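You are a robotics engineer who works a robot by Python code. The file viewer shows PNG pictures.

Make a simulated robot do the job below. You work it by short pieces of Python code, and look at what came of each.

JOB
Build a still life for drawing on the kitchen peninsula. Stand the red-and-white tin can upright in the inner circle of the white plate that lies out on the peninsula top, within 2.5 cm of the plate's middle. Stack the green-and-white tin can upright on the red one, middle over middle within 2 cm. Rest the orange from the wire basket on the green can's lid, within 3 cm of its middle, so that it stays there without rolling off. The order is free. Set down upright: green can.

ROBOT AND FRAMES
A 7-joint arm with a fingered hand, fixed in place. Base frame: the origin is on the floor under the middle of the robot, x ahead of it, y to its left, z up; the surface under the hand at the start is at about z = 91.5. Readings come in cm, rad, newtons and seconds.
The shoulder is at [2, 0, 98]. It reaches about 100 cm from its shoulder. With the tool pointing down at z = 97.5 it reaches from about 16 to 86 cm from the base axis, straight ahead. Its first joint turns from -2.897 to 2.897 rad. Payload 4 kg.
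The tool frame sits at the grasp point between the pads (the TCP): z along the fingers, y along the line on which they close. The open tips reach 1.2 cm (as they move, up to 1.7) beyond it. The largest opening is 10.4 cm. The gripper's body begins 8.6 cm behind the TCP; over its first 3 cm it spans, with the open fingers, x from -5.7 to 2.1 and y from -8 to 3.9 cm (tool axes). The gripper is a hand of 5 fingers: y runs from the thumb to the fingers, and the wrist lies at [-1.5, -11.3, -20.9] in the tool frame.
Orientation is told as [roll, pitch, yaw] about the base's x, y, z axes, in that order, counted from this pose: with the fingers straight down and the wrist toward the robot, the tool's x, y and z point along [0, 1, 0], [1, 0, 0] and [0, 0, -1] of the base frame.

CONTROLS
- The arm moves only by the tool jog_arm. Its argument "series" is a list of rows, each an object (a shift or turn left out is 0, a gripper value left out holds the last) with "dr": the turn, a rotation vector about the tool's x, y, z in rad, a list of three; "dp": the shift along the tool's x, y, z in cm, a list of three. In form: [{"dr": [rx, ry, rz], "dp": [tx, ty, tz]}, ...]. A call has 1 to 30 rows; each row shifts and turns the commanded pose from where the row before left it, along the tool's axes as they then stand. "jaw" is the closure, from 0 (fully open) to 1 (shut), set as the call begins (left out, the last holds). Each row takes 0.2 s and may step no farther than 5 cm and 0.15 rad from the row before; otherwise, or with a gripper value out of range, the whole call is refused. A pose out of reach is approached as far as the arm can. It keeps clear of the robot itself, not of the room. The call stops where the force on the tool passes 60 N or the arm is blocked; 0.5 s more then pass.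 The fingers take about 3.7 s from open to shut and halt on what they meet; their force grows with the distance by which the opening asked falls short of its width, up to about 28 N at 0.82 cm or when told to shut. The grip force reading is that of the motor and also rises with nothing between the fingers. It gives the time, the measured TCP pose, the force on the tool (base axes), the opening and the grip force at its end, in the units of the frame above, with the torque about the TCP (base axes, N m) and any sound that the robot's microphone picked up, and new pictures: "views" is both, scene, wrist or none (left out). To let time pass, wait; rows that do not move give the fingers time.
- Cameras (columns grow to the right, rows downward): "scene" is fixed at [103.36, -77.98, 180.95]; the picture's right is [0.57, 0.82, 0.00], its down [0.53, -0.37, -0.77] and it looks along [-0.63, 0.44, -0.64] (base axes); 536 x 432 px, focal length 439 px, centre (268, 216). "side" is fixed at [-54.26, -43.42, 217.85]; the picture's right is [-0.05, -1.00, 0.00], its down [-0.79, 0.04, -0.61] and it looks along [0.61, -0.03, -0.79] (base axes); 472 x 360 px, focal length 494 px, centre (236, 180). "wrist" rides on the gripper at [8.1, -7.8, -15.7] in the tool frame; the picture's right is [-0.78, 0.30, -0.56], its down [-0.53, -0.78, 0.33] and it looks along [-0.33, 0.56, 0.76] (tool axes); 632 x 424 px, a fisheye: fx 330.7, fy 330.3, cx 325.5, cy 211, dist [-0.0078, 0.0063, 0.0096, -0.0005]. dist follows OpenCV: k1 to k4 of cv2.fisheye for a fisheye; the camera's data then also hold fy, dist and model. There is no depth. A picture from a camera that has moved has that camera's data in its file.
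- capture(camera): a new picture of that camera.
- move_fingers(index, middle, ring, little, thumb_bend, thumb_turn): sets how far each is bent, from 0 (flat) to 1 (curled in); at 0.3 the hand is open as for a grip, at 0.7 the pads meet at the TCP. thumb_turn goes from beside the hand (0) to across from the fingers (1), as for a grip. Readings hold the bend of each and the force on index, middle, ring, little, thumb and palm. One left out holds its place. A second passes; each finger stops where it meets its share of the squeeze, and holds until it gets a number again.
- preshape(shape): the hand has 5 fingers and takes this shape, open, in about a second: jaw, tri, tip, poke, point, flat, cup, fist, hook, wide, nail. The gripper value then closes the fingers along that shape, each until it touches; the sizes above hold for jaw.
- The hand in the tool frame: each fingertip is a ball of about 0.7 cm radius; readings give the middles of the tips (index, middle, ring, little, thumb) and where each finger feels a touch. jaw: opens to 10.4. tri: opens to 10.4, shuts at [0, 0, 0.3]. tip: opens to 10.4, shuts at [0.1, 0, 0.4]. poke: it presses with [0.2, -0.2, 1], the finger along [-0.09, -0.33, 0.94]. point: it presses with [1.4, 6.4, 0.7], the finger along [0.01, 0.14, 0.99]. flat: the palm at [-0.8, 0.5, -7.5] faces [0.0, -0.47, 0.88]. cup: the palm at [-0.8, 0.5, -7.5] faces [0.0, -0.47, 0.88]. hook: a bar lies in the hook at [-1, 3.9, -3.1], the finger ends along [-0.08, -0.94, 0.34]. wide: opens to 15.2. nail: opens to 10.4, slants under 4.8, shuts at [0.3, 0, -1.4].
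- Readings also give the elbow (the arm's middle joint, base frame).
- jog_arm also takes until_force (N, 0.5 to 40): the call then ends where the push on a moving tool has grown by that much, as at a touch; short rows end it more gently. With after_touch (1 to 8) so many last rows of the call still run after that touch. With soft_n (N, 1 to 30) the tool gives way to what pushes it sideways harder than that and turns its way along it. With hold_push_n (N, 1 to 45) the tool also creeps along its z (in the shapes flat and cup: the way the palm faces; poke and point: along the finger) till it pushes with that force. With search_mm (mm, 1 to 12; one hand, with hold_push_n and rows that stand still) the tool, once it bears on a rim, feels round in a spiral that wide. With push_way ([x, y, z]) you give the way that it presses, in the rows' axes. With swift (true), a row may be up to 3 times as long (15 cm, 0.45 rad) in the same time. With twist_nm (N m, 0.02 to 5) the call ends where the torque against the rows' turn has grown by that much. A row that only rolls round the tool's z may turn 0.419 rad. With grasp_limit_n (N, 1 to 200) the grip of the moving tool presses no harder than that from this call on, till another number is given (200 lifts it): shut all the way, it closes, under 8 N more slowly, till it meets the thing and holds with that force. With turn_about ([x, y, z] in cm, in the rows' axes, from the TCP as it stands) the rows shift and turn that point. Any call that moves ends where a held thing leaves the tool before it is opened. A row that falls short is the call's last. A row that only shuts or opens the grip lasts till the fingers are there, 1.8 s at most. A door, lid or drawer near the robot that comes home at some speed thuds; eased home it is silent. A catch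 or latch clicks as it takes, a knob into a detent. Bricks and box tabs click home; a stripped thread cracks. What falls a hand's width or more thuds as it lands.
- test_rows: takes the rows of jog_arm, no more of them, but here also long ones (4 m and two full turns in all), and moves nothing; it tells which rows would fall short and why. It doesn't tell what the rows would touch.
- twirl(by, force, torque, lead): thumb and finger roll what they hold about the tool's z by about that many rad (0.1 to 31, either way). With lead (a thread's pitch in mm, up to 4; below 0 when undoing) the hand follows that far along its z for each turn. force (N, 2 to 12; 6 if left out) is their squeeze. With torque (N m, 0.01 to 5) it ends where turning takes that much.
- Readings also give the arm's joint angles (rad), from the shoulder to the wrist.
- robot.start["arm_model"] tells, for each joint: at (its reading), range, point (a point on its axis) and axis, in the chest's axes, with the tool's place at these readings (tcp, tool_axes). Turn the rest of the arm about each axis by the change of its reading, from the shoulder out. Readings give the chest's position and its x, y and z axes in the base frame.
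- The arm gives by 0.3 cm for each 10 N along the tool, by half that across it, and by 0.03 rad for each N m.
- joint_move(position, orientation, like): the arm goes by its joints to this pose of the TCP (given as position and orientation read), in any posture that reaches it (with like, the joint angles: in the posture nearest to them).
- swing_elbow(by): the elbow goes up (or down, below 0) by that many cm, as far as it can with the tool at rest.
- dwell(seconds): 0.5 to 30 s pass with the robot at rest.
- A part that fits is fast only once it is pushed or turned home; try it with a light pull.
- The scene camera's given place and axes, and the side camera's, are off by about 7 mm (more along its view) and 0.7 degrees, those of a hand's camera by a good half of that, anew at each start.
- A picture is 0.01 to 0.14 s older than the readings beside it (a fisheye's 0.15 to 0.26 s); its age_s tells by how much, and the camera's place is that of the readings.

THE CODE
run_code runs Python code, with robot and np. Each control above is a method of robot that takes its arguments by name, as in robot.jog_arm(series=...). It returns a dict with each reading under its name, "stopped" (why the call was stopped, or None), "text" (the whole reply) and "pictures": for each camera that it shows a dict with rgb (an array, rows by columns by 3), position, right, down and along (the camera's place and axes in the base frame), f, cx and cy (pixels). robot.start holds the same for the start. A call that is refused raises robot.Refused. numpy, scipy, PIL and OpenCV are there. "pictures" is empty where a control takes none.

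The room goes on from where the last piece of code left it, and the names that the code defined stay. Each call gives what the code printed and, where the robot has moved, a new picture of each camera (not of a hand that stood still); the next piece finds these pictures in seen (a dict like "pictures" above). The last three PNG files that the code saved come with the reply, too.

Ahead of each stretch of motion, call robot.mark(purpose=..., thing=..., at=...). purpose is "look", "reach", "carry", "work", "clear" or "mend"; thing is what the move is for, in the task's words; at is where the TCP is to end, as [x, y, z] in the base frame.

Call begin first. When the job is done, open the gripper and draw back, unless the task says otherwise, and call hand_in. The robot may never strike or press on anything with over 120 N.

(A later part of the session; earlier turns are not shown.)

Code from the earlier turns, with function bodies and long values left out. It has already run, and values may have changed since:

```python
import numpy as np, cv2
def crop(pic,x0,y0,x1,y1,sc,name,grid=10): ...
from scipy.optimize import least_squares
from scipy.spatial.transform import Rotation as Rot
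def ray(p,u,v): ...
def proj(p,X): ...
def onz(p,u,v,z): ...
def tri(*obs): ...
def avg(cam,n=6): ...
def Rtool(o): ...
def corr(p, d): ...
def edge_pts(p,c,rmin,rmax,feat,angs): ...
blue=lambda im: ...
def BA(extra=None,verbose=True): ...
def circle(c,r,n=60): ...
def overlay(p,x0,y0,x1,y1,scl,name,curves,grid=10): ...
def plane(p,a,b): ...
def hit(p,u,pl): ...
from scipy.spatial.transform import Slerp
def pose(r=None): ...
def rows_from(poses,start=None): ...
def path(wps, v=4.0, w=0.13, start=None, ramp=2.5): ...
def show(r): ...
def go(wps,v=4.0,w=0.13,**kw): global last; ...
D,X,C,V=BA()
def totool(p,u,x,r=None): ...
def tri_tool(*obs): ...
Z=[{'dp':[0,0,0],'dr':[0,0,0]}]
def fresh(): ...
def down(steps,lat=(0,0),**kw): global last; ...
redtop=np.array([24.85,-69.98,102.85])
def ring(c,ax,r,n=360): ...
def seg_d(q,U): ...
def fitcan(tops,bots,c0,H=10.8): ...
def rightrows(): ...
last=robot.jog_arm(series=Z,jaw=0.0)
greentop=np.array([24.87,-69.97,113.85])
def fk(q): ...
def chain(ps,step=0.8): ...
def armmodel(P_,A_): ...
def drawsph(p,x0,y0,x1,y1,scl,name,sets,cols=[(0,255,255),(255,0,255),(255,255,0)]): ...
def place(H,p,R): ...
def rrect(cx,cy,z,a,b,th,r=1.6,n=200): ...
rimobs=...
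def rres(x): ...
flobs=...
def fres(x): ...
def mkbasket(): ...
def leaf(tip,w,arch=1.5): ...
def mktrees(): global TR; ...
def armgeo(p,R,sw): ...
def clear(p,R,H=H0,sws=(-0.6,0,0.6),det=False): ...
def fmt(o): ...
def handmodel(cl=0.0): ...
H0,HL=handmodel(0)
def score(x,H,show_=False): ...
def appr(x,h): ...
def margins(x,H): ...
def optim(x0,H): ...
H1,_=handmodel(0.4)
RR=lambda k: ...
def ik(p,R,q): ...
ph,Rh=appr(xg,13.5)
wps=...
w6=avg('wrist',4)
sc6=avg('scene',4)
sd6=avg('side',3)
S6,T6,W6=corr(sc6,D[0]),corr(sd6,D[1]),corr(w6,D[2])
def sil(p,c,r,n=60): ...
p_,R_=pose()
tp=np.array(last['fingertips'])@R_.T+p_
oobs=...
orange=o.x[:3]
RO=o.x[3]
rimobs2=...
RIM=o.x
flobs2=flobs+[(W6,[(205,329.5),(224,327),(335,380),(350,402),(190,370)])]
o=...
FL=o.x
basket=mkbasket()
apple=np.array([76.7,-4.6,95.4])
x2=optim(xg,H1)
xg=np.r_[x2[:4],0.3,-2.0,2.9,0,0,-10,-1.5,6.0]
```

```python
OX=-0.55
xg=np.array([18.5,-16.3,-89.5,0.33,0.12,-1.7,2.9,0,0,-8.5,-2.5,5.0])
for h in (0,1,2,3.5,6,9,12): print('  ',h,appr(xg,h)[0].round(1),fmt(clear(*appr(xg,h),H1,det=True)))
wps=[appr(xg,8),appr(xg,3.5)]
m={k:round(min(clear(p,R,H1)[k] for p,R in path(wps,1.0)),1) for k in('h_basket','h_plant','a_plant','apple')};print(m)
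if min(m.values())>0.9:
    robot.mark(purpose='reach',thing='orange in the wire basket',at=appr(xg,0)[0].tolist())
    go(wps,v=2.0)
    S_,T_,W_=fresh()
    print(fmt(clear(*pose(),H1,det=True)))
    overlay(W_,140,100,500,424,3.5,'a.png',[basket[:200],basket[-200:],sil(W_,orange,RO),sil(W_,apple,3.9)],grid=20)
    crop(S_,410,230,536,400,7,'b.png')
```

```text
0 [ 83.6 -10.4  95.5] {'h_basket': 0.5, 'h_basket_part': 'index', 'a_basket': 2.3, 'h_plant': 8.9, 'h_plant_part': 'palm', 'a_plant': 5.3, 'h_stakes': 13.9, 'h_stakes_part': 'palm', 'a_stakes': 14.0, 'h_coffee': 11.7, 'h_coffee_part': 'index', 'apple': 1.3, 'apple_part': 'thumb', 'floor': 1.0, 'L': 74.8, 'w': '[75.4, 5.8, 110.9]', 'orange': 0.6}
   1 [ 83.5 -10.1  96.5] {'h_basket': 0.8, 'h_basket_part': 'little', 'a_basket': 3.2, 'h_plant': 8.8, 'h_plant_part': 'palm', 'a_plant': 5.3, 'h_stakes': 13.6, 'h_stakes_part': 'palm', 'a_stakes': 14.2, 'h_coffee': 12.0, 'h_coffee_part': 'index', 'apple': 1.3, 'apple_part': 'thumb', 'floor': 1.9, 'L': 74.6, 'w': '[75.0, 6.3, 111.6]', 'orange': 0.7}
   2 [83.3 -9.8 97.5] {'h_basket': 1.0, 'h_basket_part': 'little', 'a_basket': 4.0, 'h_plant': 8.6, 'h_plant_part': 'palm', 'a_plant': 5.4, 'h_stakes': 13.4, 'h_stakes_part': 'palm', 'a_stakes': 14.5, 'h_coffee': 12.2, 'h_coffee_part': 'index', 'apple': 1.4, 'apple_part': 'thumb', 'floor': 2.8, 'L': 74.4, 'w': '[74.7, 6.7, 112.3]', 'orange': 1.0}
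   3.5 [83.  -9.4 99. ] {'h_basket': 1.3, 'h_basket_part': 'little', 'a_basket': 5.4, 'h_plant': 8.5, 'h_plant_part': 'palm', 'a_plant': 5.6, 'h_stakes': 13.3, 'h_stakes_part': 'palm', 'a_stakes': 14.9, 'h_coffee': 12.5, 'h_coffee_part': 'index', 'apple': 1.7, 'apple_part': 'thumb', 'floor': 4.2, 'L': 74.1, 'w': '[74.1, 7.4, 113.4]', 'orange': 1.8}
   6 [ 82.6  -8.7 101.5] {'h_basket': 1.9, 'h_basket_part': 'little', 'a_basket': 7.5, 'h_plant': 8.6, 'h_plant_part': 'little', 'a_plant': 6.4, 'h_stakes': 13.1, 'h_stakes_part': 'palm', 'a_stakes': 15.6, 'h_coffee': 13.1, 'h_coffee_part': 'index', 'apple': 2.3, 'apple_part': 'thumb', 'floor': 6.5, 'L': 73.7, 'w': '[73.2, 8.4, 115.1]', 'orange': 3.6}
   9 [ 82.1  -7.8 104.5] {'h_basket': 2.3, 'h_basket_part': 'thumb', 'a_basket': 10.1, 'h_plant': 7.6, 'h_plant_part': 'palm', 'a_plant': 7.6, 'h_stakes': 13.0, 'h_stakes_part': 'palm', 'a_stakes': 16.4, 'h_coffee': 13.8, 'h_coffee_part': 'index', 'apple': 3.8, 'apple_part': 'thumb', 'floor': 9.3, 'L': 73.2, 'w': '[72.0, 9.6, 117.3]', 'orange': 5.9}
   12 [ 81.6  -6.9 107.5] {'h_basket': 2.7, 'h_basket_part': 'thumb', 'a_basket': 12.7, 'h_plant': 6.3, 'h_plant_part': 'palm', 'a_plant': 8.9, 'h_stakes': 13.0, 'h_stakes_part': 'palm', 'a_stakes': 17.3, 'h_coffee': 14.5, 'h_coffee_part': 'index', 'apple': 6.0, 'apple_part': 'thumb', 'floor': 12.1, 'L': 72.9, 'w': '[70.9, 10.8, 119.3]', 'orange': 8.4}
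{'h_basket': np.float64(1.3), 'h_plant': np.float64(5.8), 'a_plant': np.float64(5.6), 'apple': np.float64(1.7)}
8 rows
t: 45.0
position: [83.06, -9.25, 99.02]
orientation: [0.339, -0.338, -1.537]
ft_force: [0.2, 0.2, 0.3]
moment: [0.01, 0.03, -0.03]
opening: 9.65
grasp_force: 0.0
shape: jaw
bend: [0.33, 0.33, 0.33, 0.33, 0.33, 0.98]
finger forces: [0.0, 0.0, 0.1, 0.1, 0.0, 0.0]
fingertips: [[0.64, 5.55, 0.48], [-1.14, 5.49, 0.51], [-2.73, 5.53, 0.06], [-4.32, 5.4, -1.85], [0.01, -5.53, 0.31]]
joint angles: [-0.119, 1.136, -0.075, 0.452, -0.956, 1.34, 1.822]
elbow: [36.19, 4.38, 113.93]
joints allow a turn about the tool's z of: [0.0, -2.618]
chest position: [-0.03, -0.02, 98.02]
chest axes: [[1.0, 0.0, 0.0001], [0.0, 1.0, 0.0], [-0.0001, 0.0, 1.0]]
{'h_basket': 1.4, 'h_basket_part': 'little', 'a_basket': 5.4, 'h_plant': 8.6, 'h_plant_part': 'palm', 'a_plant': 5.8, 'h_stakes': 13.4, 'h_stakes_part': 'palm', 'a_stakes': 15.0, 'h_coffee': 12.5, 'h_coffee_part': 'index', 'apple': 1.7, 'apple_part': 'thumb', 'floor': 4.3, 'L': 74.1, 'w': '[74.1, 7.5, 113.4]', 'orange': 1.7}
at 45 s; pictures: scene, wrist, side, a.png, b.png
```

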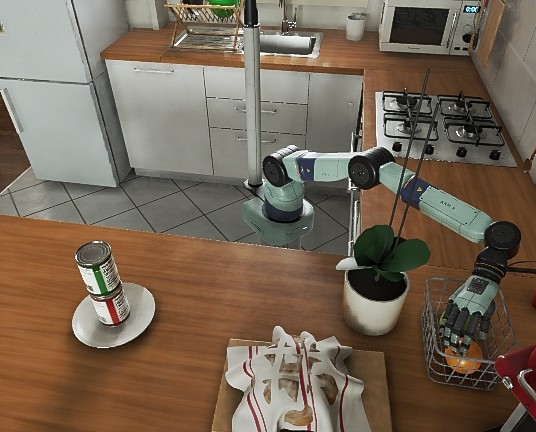

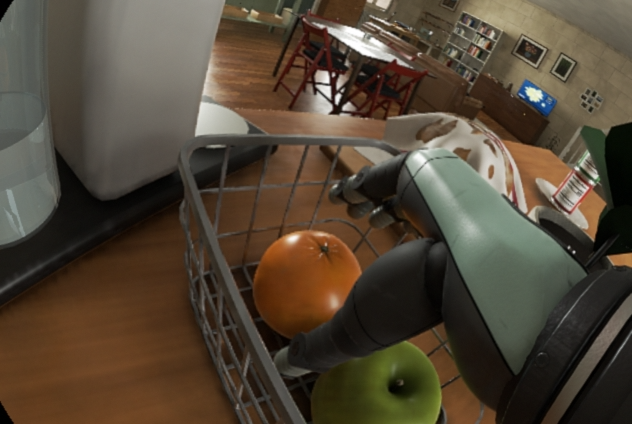

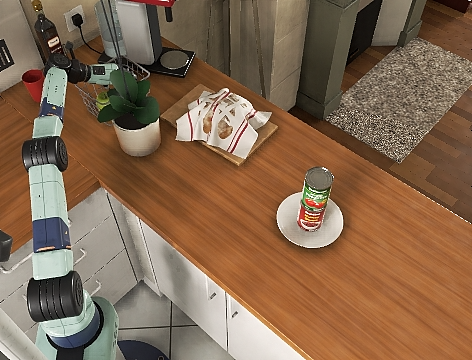

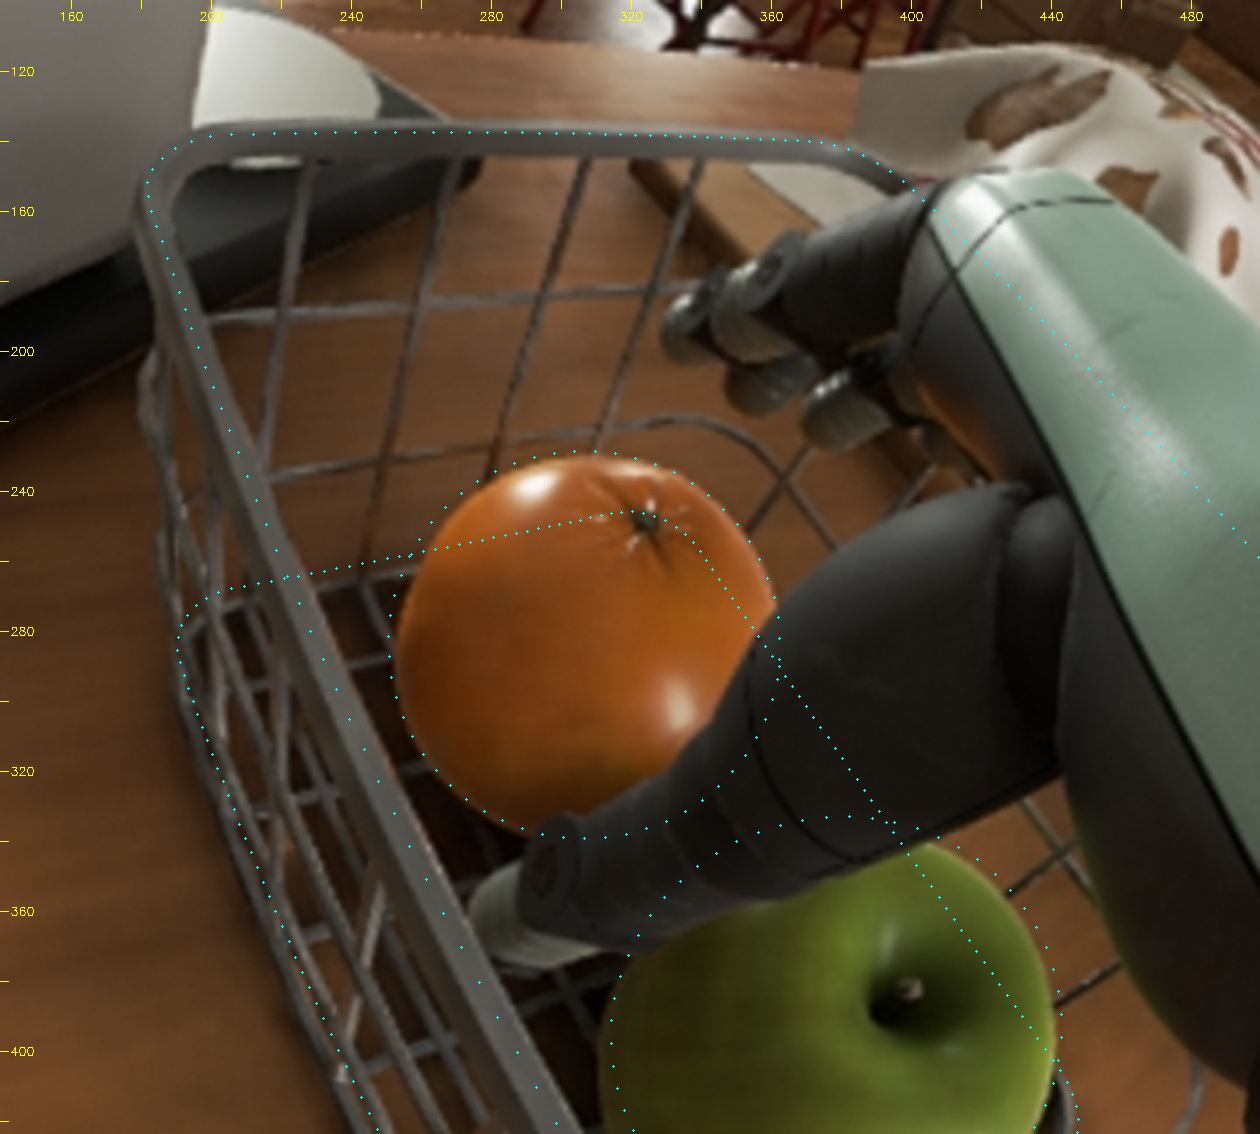

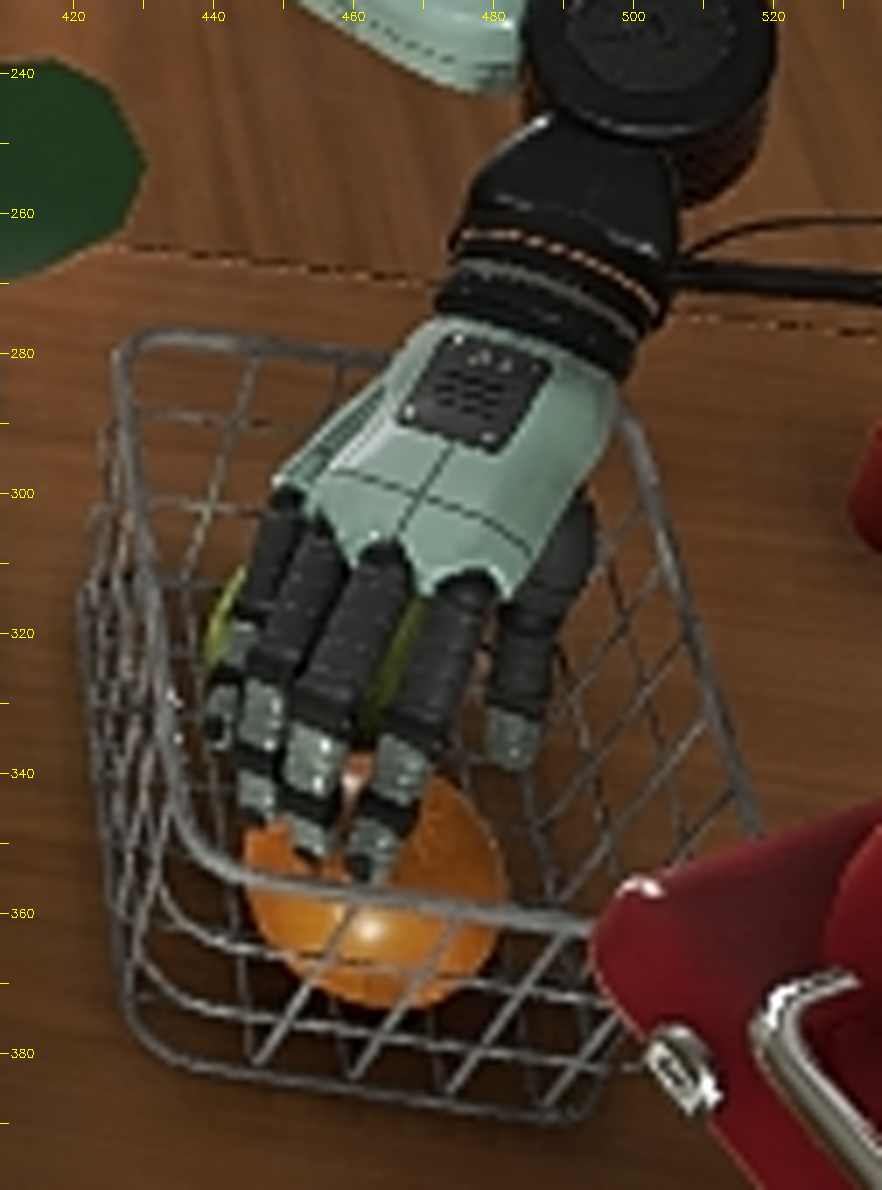

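```python
go([appr(xg,0)],v=0.5,until_force=3)
p_,R_=pose(); print(R_.T@(orange-p_),fmt(clear(p_,R_,H1,det=True)))
if not last['stopped'] and max(last['finger forces'])<1 and np.linalg.norm(p_-appr(xg,0)[0])<0.4:
    last=robot.jog_arm(series=Z*2,jaw=0.45,grasp_limit_n=13); print(last['text'])
```

```text
10 rows
t: 47.5
position: [83.61, -10.52, 95.55]
orientation: [0.328, -0.286, -1.559]
ft_force: [0.1, -0.4, 0.4]
moment: [0.01, 0.01, 0.02]
opening: 9.65
grasp_force: 0.0
shape: jaw
bend: [0.33, 0.33, 0.33, 0.33, 0.33, 0.98]
finger forces: [0.1, 0.0, 0.0, 0.0, 0.0, 0.0]
fingertips: [[0.64, 5.55, 0.48], [-1.14, 5.49, 0.51], [-2.73, 5.53, 0.06], [-4.32, 5.4, -1.85], [0.01, -5.53, 0.31]]
joint angles: [-0.091, 1.204, -0.058, 0.389, -0.918, 1.347, 1.826]
elbow: [37.3, 3.22, 111.5]
joints allow a turn about the tool's z of: [0.0, -2.618]
chest position: [-0.02, -0.02, 98.02]
chest axes: [[1.0, 0.0, 0.0], [0.0, 1.0, 0.0], [0.0, 0.0, 1.0]]
[-0.54950955  0.20307515  0.17626619] {'h_basket': 0.4, 'h_basket_part': 'index', 'a_basket': 2.3, 'h_plant': 8.8, 'h_plant_part': 'palm', 'a_plant': 5.0, 'h_stakes': 13.8, 'h_stakes_part': 'palm', 'a_stakes': 13.8, 'h_coffee': 11.7, 'h_coffee_part': 'index', 'apple': 1.3, 'apple_part': 'thumb', 'floor': 1.0, 'L': 74.6, 'w': '[75.3, 5.7, 110.9]', 'orange': 0.7}
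t: 48.8
position: [83.57, -10.53, 95.35]
orientation: [0.328, -0.286, -1.559]
ft_force: [-0.1, 0.1, -0.1]
mean force: [0.06, 0.06, -0.03]
moment: [0.0, 0.0, -0.02]
opening: 6.88
grasp_force: 12.6
shape: jaw
bend: [0.43, 0.42, 0.46, 0.47, 0.45, 0.99]
finger forces: [5.5, 3.9, 0.0, 0.0, 9.9, 0.0]
fingertips: [[0.58, 4.27, 0.36], [-1.1, 4.21, 0.45], [-2.63, 3.83, 0.03], [-4.19, 4.02, -1.14], [0.0, -3.8, 0.26]]
touch: [[0.45, 3.77, 0.25], [-0.96, 3.84, 0.26], -, -, [0.16, -3.32, 0.31]]
joint angles: [-0.091, 1.206, -0.058, 0.387, -0.916, 1.347, 1.826]
elbow: [37.35, 3.03, 111.46]
joints allow a turn about the tool's z of: [0.0, -2.618]
chest position: [-0.02, -0.02, 98.02]
chest axes: [[1.0, 0.0, 0.0], [0.0, 1.0, 0.0], [0.0, 0.0, 1.0]]
at 49 s; pictures: scene, wrist, side
```

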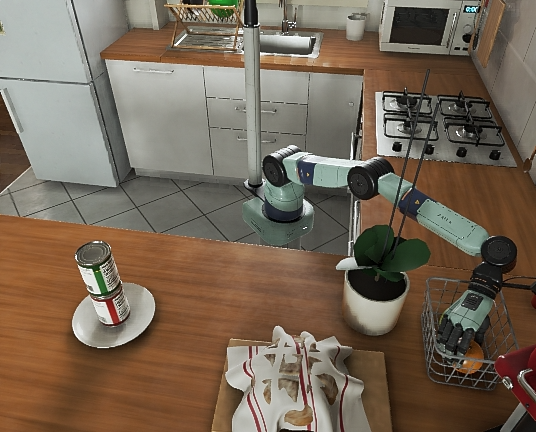

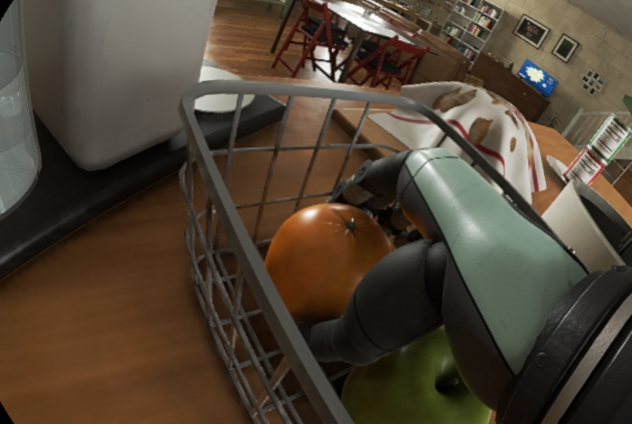

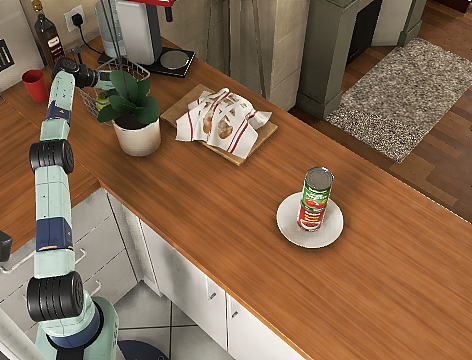

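```python
g_or=last
S_,T_,W_=fresh(); W7=W_; p_,R_=pose(); print(R_.T@(orange-p_))
tp=np.array(last['fingertips'])@R_.T+p_
overlay(W_,240,160,440,380,5,'a.png',[sil(W_,orange,RO),tp,np.array([[83.33,-11.14,98.88]])],grid=10)
overlay(S_,420,290,510,390,10,'b.png',[sil(S_,orange,RO),tp])
```

```text
[-0.44885416  0.25035808  0.00499793]
at 49 s; pictures: a.png, b.png
```

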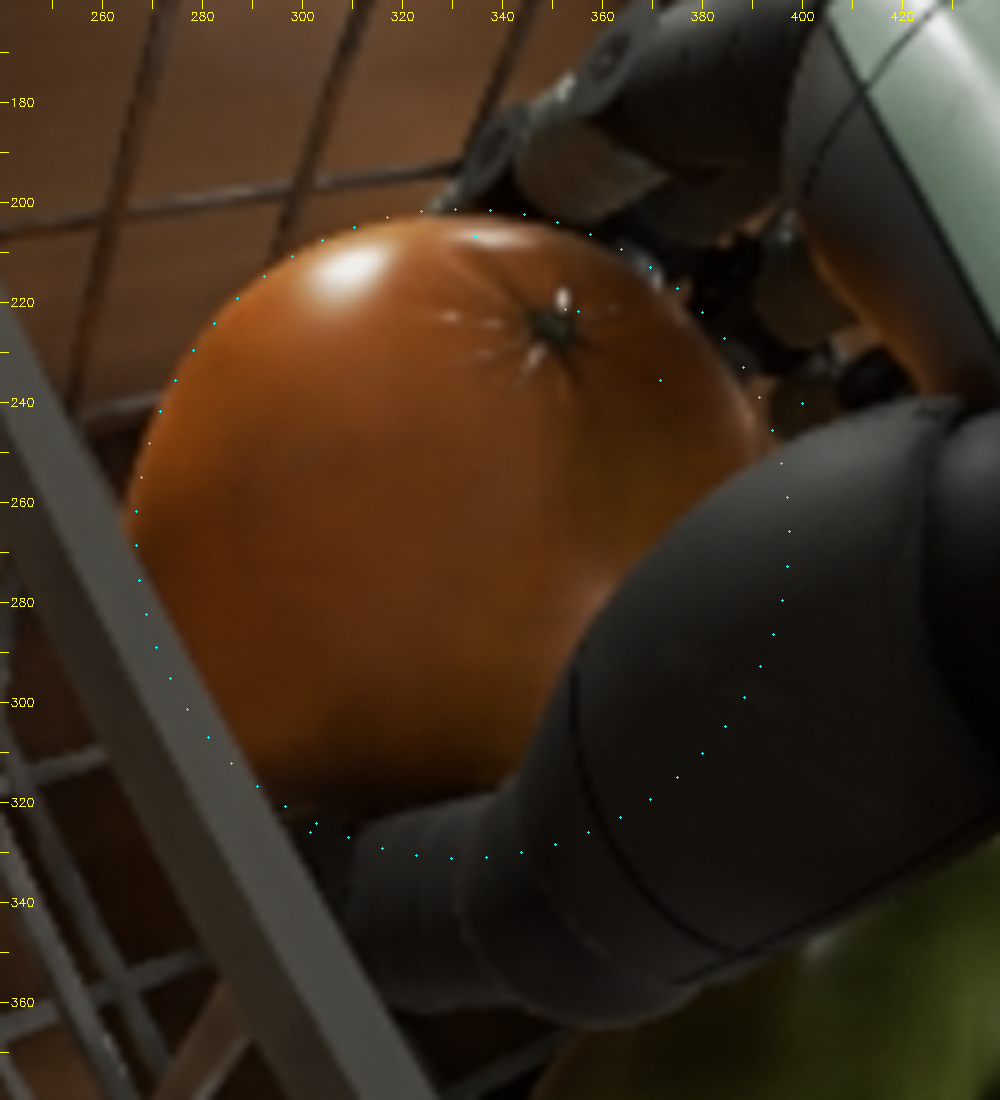

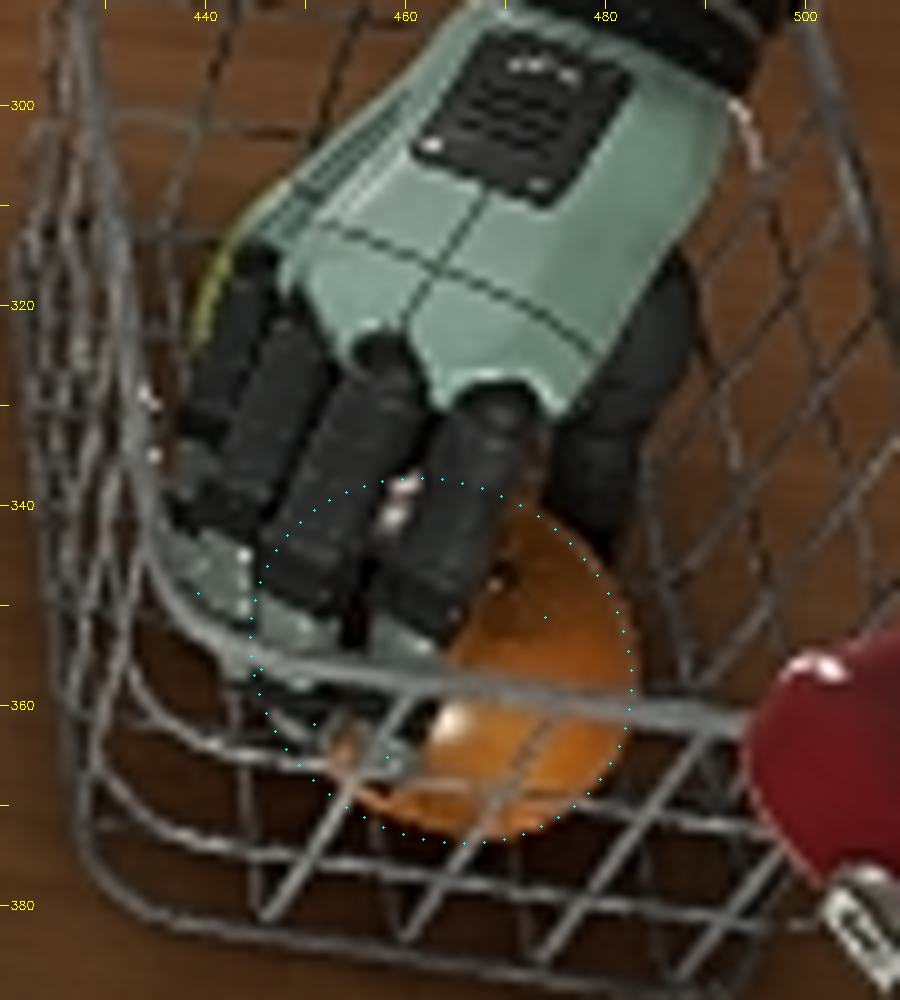

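```python
pgo,Rgo=pose()
robot.mark(purpose='carry',thing='orange',at=[24.9,-69.8,117.7])
go([appr(xg,6),appr(xg,14)],v=2.2)
W_=corr(avg('wrist',2),D[2]); p_,R_=pose(); oc=p_+R_@[-0.3,0.22,0.05]
overlay(W_,240,160,440,380,5,'a.png',[sil(W_,oc,RO)],grid=10)
```

```text
9 rows
t: 51.2
position: [81.25, -6.15, 109.41]
orientation: [0.372, -0.495, -1.465]
ft_force: [0.1, -0.3, -2.6]
moment: [0.0, -0.01, 0.02]
opening: 6.53
grasp_force: 12.8
shape: jaw
bend: [0.44, 0.43, 0.47, 0.48, 0.47, 0.99]
finger forces: [5.2, 4.8, 0.0, 0.0, 11.0, 0.0]
fingertips: [[0.56, 4.1, 0.41], [-1.18, 4.21, 0.38], [-2.68, 3.76, -0.02], [-4.21, 3.86, -1.21], [0.11, -3.89, 0.3]]
touch: [[0.54, 3.65, 0.17], [-0.98, 3.8, 0.25], -, -, [0.12, -3.41, 0.22]]
joint angles: [-0.202, 0.97, -0.112, 0.567, -1.079, 1.325, 1.782]
elbow: [32.74, 6.55, 119.52]
joints allow a turn about the tool's z of: [0.175, -2.618]
chest position: [-0.02, -0.02, 98.02]
chest axes: [[1.0, 0.0, -0.0001], [0.0, 1.0, 0.0], [0.0001, 0.0, 1.0]]
at 51 s; pictures: scene, wrist, side, a.png
```

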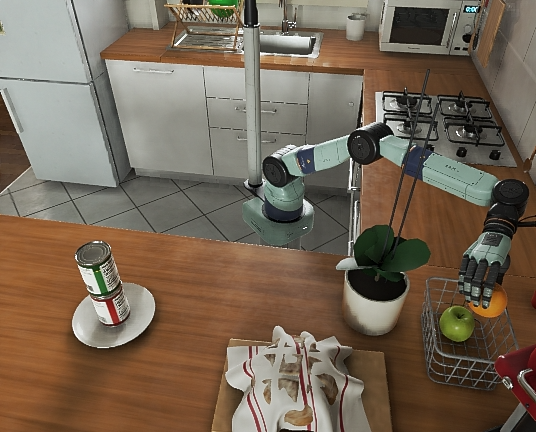

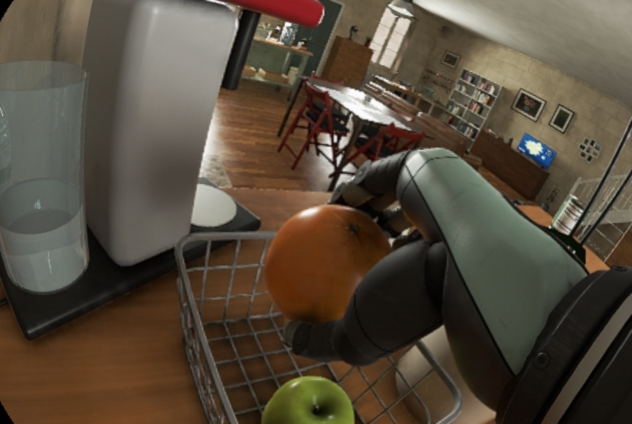

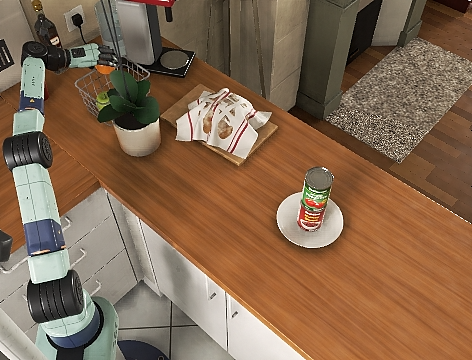

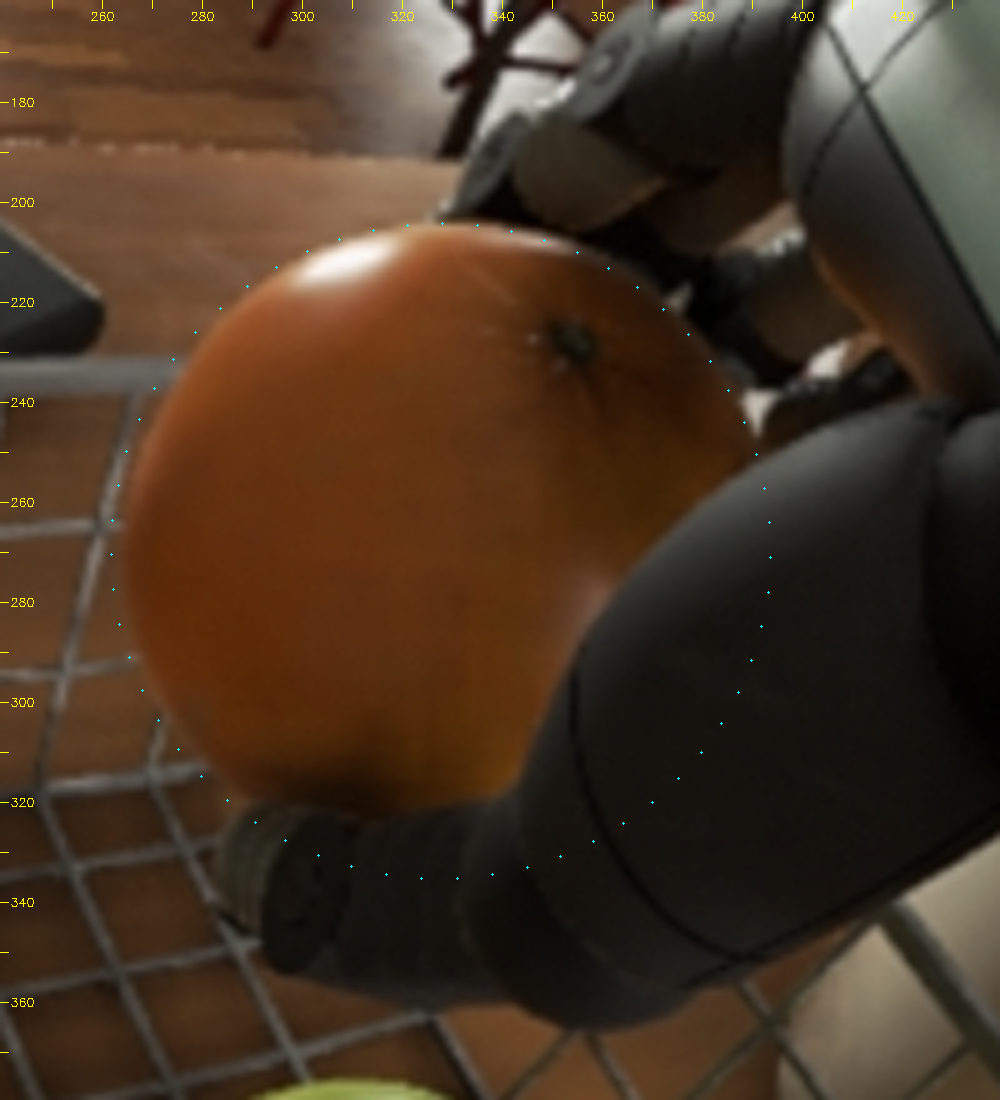

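```python
offo=np.array([-0.35,0.2,0.1])
Rp=Rtool([0.30,-0.30,np.radians(-92)])
hov=np.r_[greentop[:2],119.6]-Rp@offo
p_,R_=pose(); sl=Slerp([0,1],Rot.from_matrix([R_,Rp])); RR=lambda k: sl(k).as_matrix()
wps=[((77.5,-1.5,113.5),RR(0.02)),((65,2,119),RR(.15)),((49,-5.5,122.5),RR(.35)),((38.5,-28,124),RR(.6)),((29.5,-56,124),RR(.9)),(hov+[0.7,2.2,2.2],Rp),(hov,Rp)]
Hc=np.vstack([handmodel(1.7)[0],np.r_[offo,3.9]])
ps=path(wps,4.3,ramp=3.0)
m={k:round(min(clear(p,R,Hc,sws=(-1,0,1))[k] for p,R in ps),1) for k in('h_basket','h_plant','a_plant','h_stakes','a_stakes')}; print(m,len(ps))
tt=robot.test_rows(series=rows_from(ps))['text'] if len(ps)<=30 else ''; print(tt)
if min(m.values())>2 and tt.startswith('every row'):
    robot.mark(purpose='carry',thing='orange',at=(hov-[0,0,2.2]).tolist())
    last=robot.jog_arm(series=rows_from(ps)); print(last['text'])
    S_,T_,W_=fresh(); p_,R_=pose(); oc=p_+R_@offo; print(oc)
    cur=[circle(greentop,3.72),circle(redtop,3.7)]
    overlay(W_,200,160,440,424,4.5,'a.png',cur+[sil(W_,oc,RO)],grid=10);overlay(S_,45,190,150,335,7,'b.png',cur+[sil(S_,oc,RO)]);overlay(T_,280,130,360,245,9,'c.png',cur+[sil(T_,oc,RO)])
```

```text
{'h_basket': np.float64(4.9), 'h_plant': np.float64(6.2), 'a_plant': np.float64(7.9), 'h_stakes': np.float64(10.4), 'a_stakes': np.float64(17.2)} 28
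every row is in reach
fingertips at the last pose, as now bent (base frame): [[25.8, -73.9, 121.0], [24.2, -74.1, 120.5], [22.5, -73.6, 120.3], [20.8, -73.5, 121.0], [25.6, -66.3, 118.5]]
t: 57.3
position: [25.56, -69.9, 119.77]
orientation: [0.297, -0.298, -1.605]
ft_force: [0.4, 0.9, -2.2]
moment: [-0.02, 0.01, -0.01]
opening: 6.69
grasp_force: 12.5
shape: jaw
bend: [0.44, 0.43, 0.47, 0.48, 0.46, 1.0]
finger forces: [5.8, 4.4, 0.0, 0.0, 10.9, 0.1]
fingertips: [[0.56, 4.1, 0.41], [-1.07, 4.2, 0.23], [-2.68, 3.76, -0.02], [-4.21, 3.86, -1.21], [0.05, -3.86, 0.32]]
touch: [[0.52, 3.71, 0.21], [-0.93, 3.71, 0.15], -, -, [0.16, -3.43, 0.32]]
joint angles: [0.871, 0.565, -0.747, 0.988, 0.572, 0.738, 0.108]
elbow: [15.3, -15.63, 130.35]
joints allow a turn about the tool's z of: [1.047, -1.396]
chest position: [-0.02, -0.03, 98.02]
chest axes: [[1.0, 0.0, 0.0], [0.0, 1.0, 0.0], [0.0, 0.0, 1.0]]
[ 25.24624086 -70.1387445  119.63940036]
at 57 s; pictures: scene, wrist, side, a.png, b.png, c.png
```

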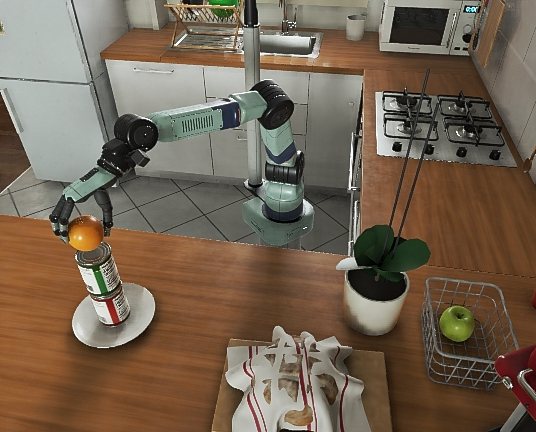

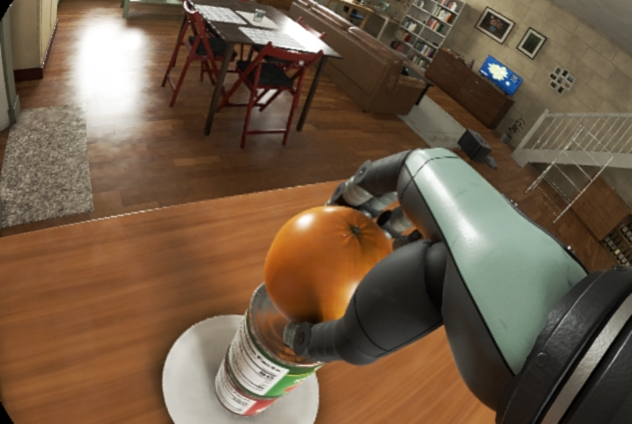

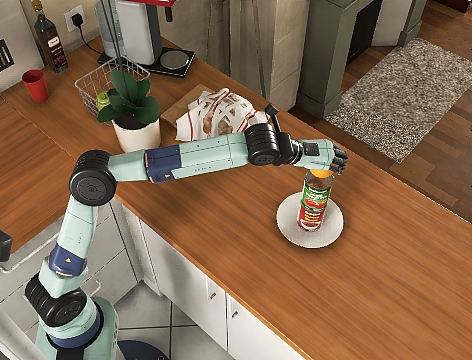

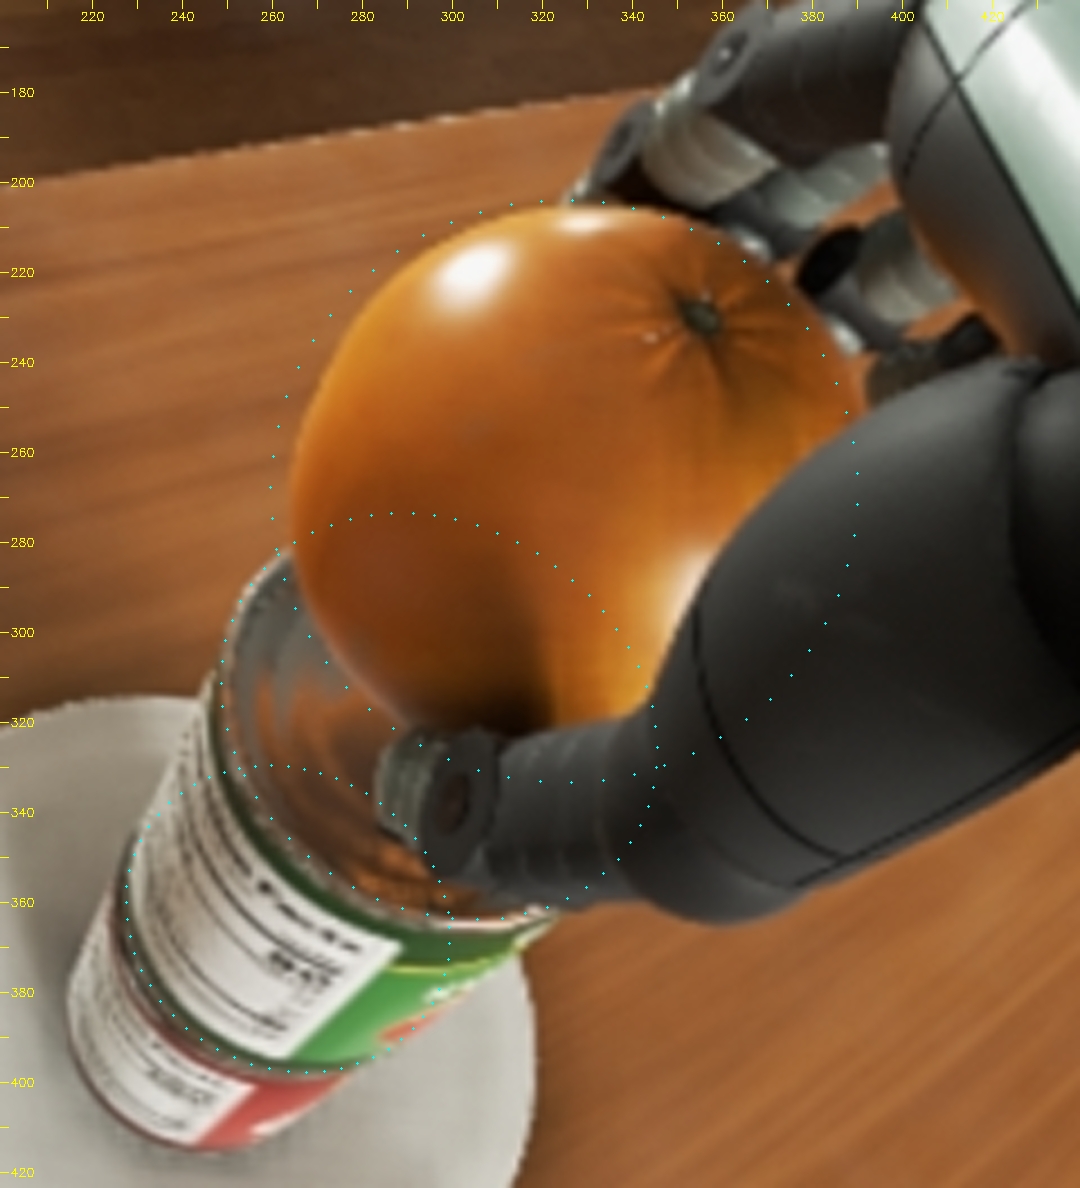

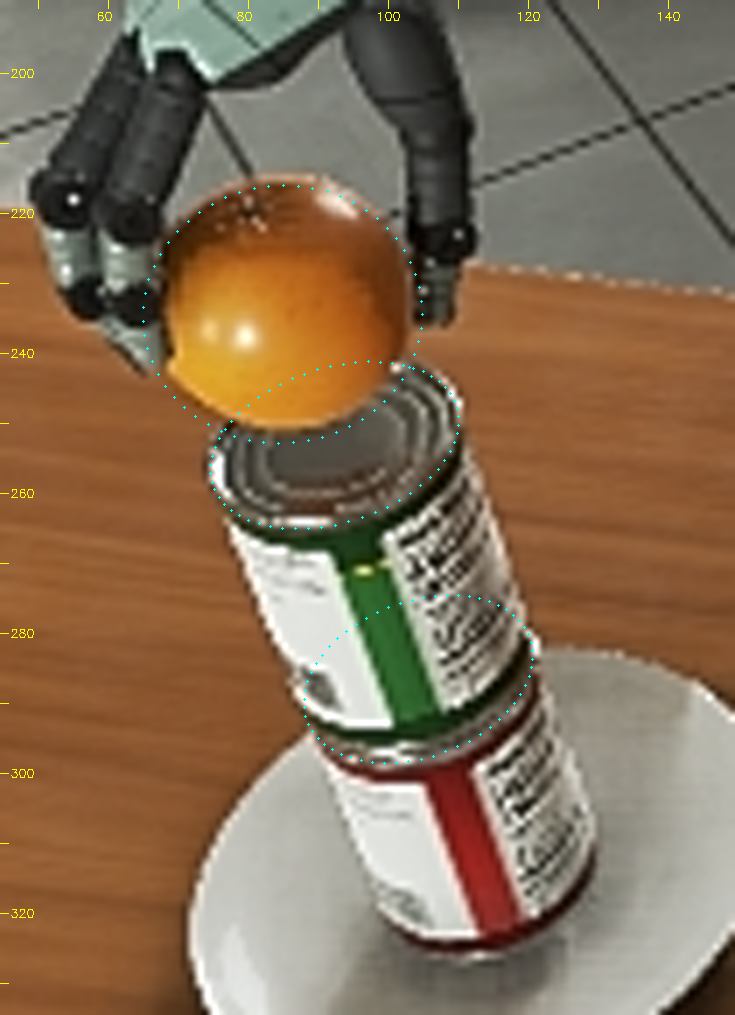

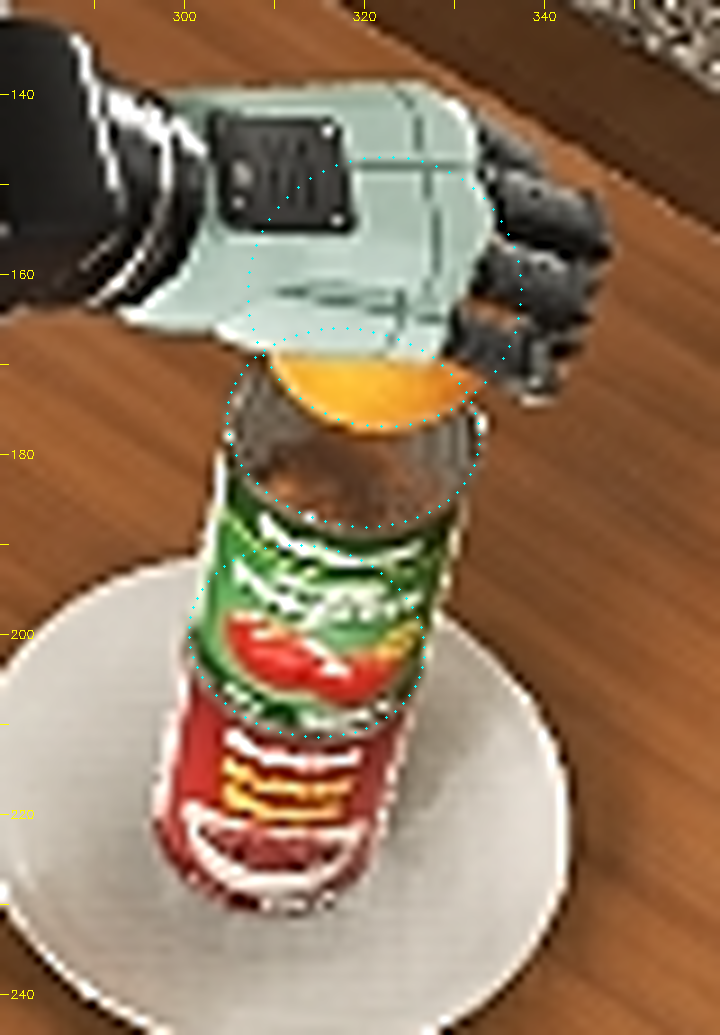

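```python
oobs=[(W_,[(264.3,276),(268,253),(279,230),(298,213),(325,205),(350,207.5),(370,219),(385,238),(391,250),(271,301),(283,317)]),
(S_,[(85.5,214.3),(95,217),(102,226),(103,235),(99,243.5),(92,249),(84,250.8),(75,248.5),(69,243),(69.5,222.5),(77,216)]),(T_,[(310,171),(315,176),(321,177.5),(327,176)])]
o=least_squares(lambda x:np.concatenate([seg_d(proj(p,sil(p,x[:3],x[3],200)),U)/(3 if p.get('model') else 1) for p,U in oobs]),np.r_[oc,3.8]); print(o.x,np.abs(o.fun).max())
oc=o.x[:3]; offo=R_.T@(oc-p_); print(offo)
nv=tri((W_,355.3,229.7),(S_,80.6,219.5)); print(nv,nv[0]-oc)
print('in basket',tri((W6,274,318),(S6,467.3,347))[0]-orange)
```

```text
[ 24.98539897 -70.0187989  119.87184353   3.79580663] 1.1259591708099934
[-0.52863732  0.16218225 -0.22111337]
(array([ 25.11, -69.98, 123.56]), [0.02, 0.02]) [0.12460103 0.0387989  3.68815647]
in basket [ 0.17995533 -0.32270913  3.60263394]
at 57 s; pictures: none, as the robot has not moved
```

```python
down([0.4,0.45,0.4,0.3,0.2]+[0.12]*12,lat=(-0.08,0.06),until_force=2.0)
S_,T_,W_=fresh(); p_,R_=pose(); oc=p_+R_@offo; print(oc)
overlay(S_,45,190,150,335,7,'b.png',[circle(greentop,3.72),sil(S_,oc,3.8)])
```

```text
t: 60.6
position: [25.28, -69.96, 117.43]
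orientation: [0.297, -0.298, -1.606]
ft_force: [-1.2, 0.4, -1.9]
moment: [0.01, -0.04, 0.0]
opening: 6.66
grasp_force: 12.7
shape: jaw
bend: [0.44, 0.43, 0.47, 0.48, 0.46, 0.99]
finger forces: [5.9, 4.5, 0.0, 0.0, 11.1, 0.0]
fingertips: [[0.56, 4.1, 0.41], [-1.07, 4.2, 0.23], [-2.68, 3.76, -0.02], [-4.21, 3.86, -1.21], [0.05, -3.86, 0.32]]
touch: [[0.54, 3.75, 0.09], [-0.9, 3.8, 0.2], -, -, [0.04, -3.33, 0.27]]
joint angles: [0.86, 0.555, -0.73, 1.066, 0.579, 0.67, 0.079]
elbow: [15.04, -14.92, 130.37]
joints allow a turn about the tool's z of: [1.222, -1.571]
chest position: [-0.02, -0.02, 98.02]
chest axes: [[1.0, 0.0, 0.0], [0.0, 1.0, 0.0], [0.0, 0.0, 1.0]]
stopped in row 14: the force on the tool changed by as much as was asked; the commanded pose now lies on the row's line, as far along as the tool got
[ 24.70528046 -70.07822424 117.53184353]
at 61 s; pictures: scene, wrist, side, b.png
```

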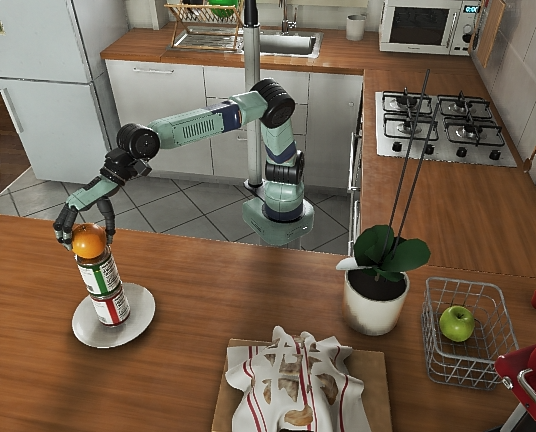

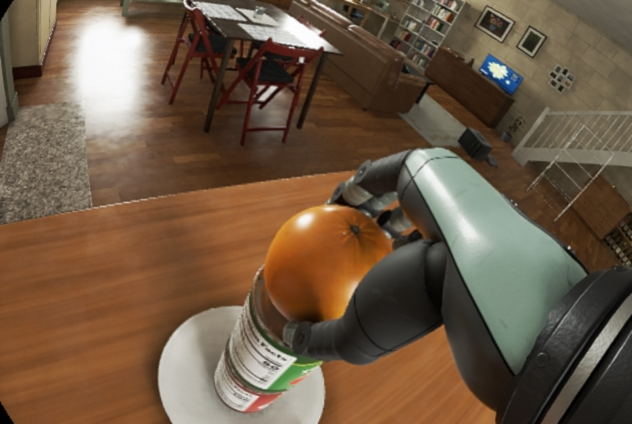

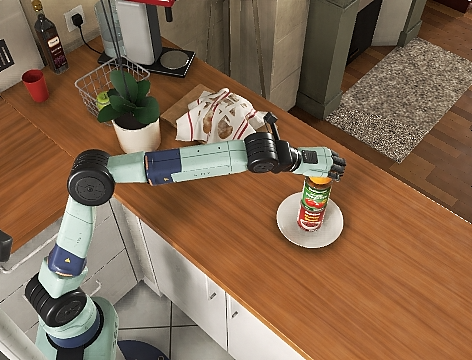

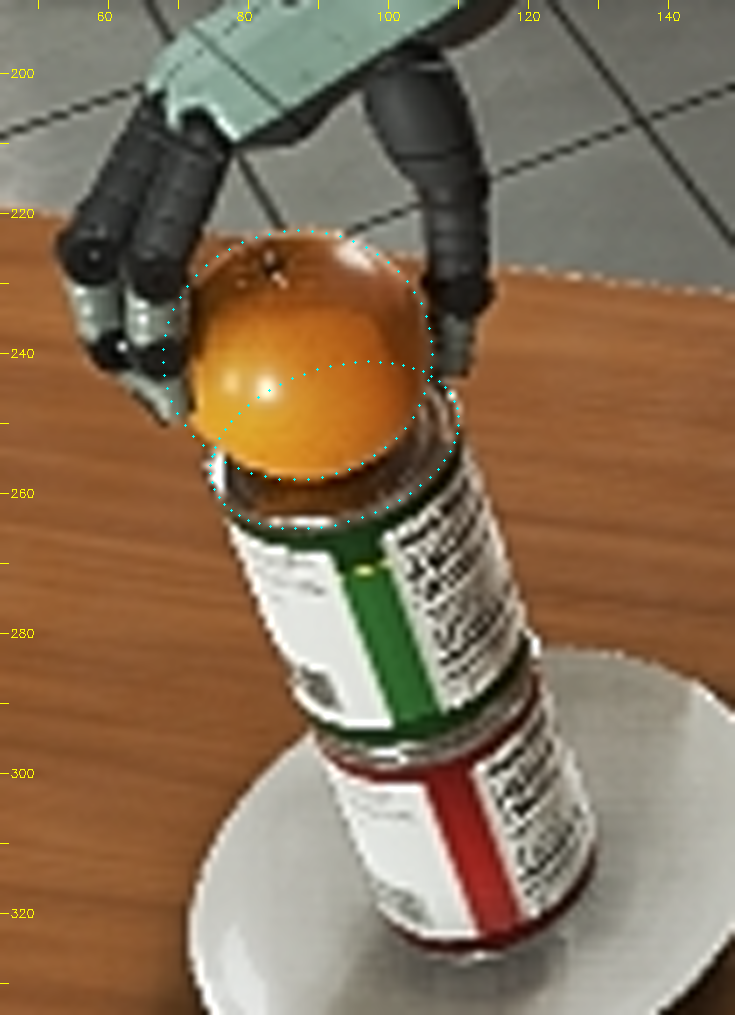

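```python
p_,R_=pose()
robot.mark(purpose='clear',thing='orange',at=(p_+[-2,10,12]).tolist())
last=robot.jog_arm(series=rows_from([(p_-[0,0,0.06],R_)])+Z*5,jaw=0.2); print(last['text'])
S_,T_,W_=fresh(); W8=W_
overlay(S_,45,190,150,335,7,'b.png',[circle(greentop,3.72),sil(S_,oc,3.8)]); overlay(W_,200,160,440,424,4.5,'a.png',[circle(greentop,3.72),sil(W_,oc,3.8)],grid=10)
```

```text
t: 62.5
position: [25.21, -69.92, 117.43]
orientation: [0.297, -0.3, -1.606]
ft_force: [-0.5, -0.2, -0.9]
mean force: [0.05, -0.09, 0.05]
moment: [0.03, -0.01, -0.02]
opening: 8.48
grasp_force: 0.1
shape: jaw
bend: [0.38, 0.38, 0.38, 0.4, 0.37, 0.98]
finger forces: [0.1, 0.1, 0.0, 0.0, 0.0, 0.0]
fingertips: [[0.57, 4.79, 0.4], [-1.1, 4.9, 0.38], [-2.87, 4.95, 0.14], [-4.25, 4.8, -1.41], [0.0, -4.9, 0.3]]
joint angles: [0.86, 0.555, -0.728, 1.07, 0.579, 0.667, 0.077]
elbow: [15.04, -14.92, 130.37]
joints allow a turn about the tool's z of: [1.222, -1.571]
chest position: [-0.02, -0.02, 98.02]
chest axes: [[1.0, 0.0, 0.0], [0.0, 1.0, 0.0], [0.0, 0.0, 1.0]]
at 63 s; pictures: scene, wrist, side, b.png, a.png
```

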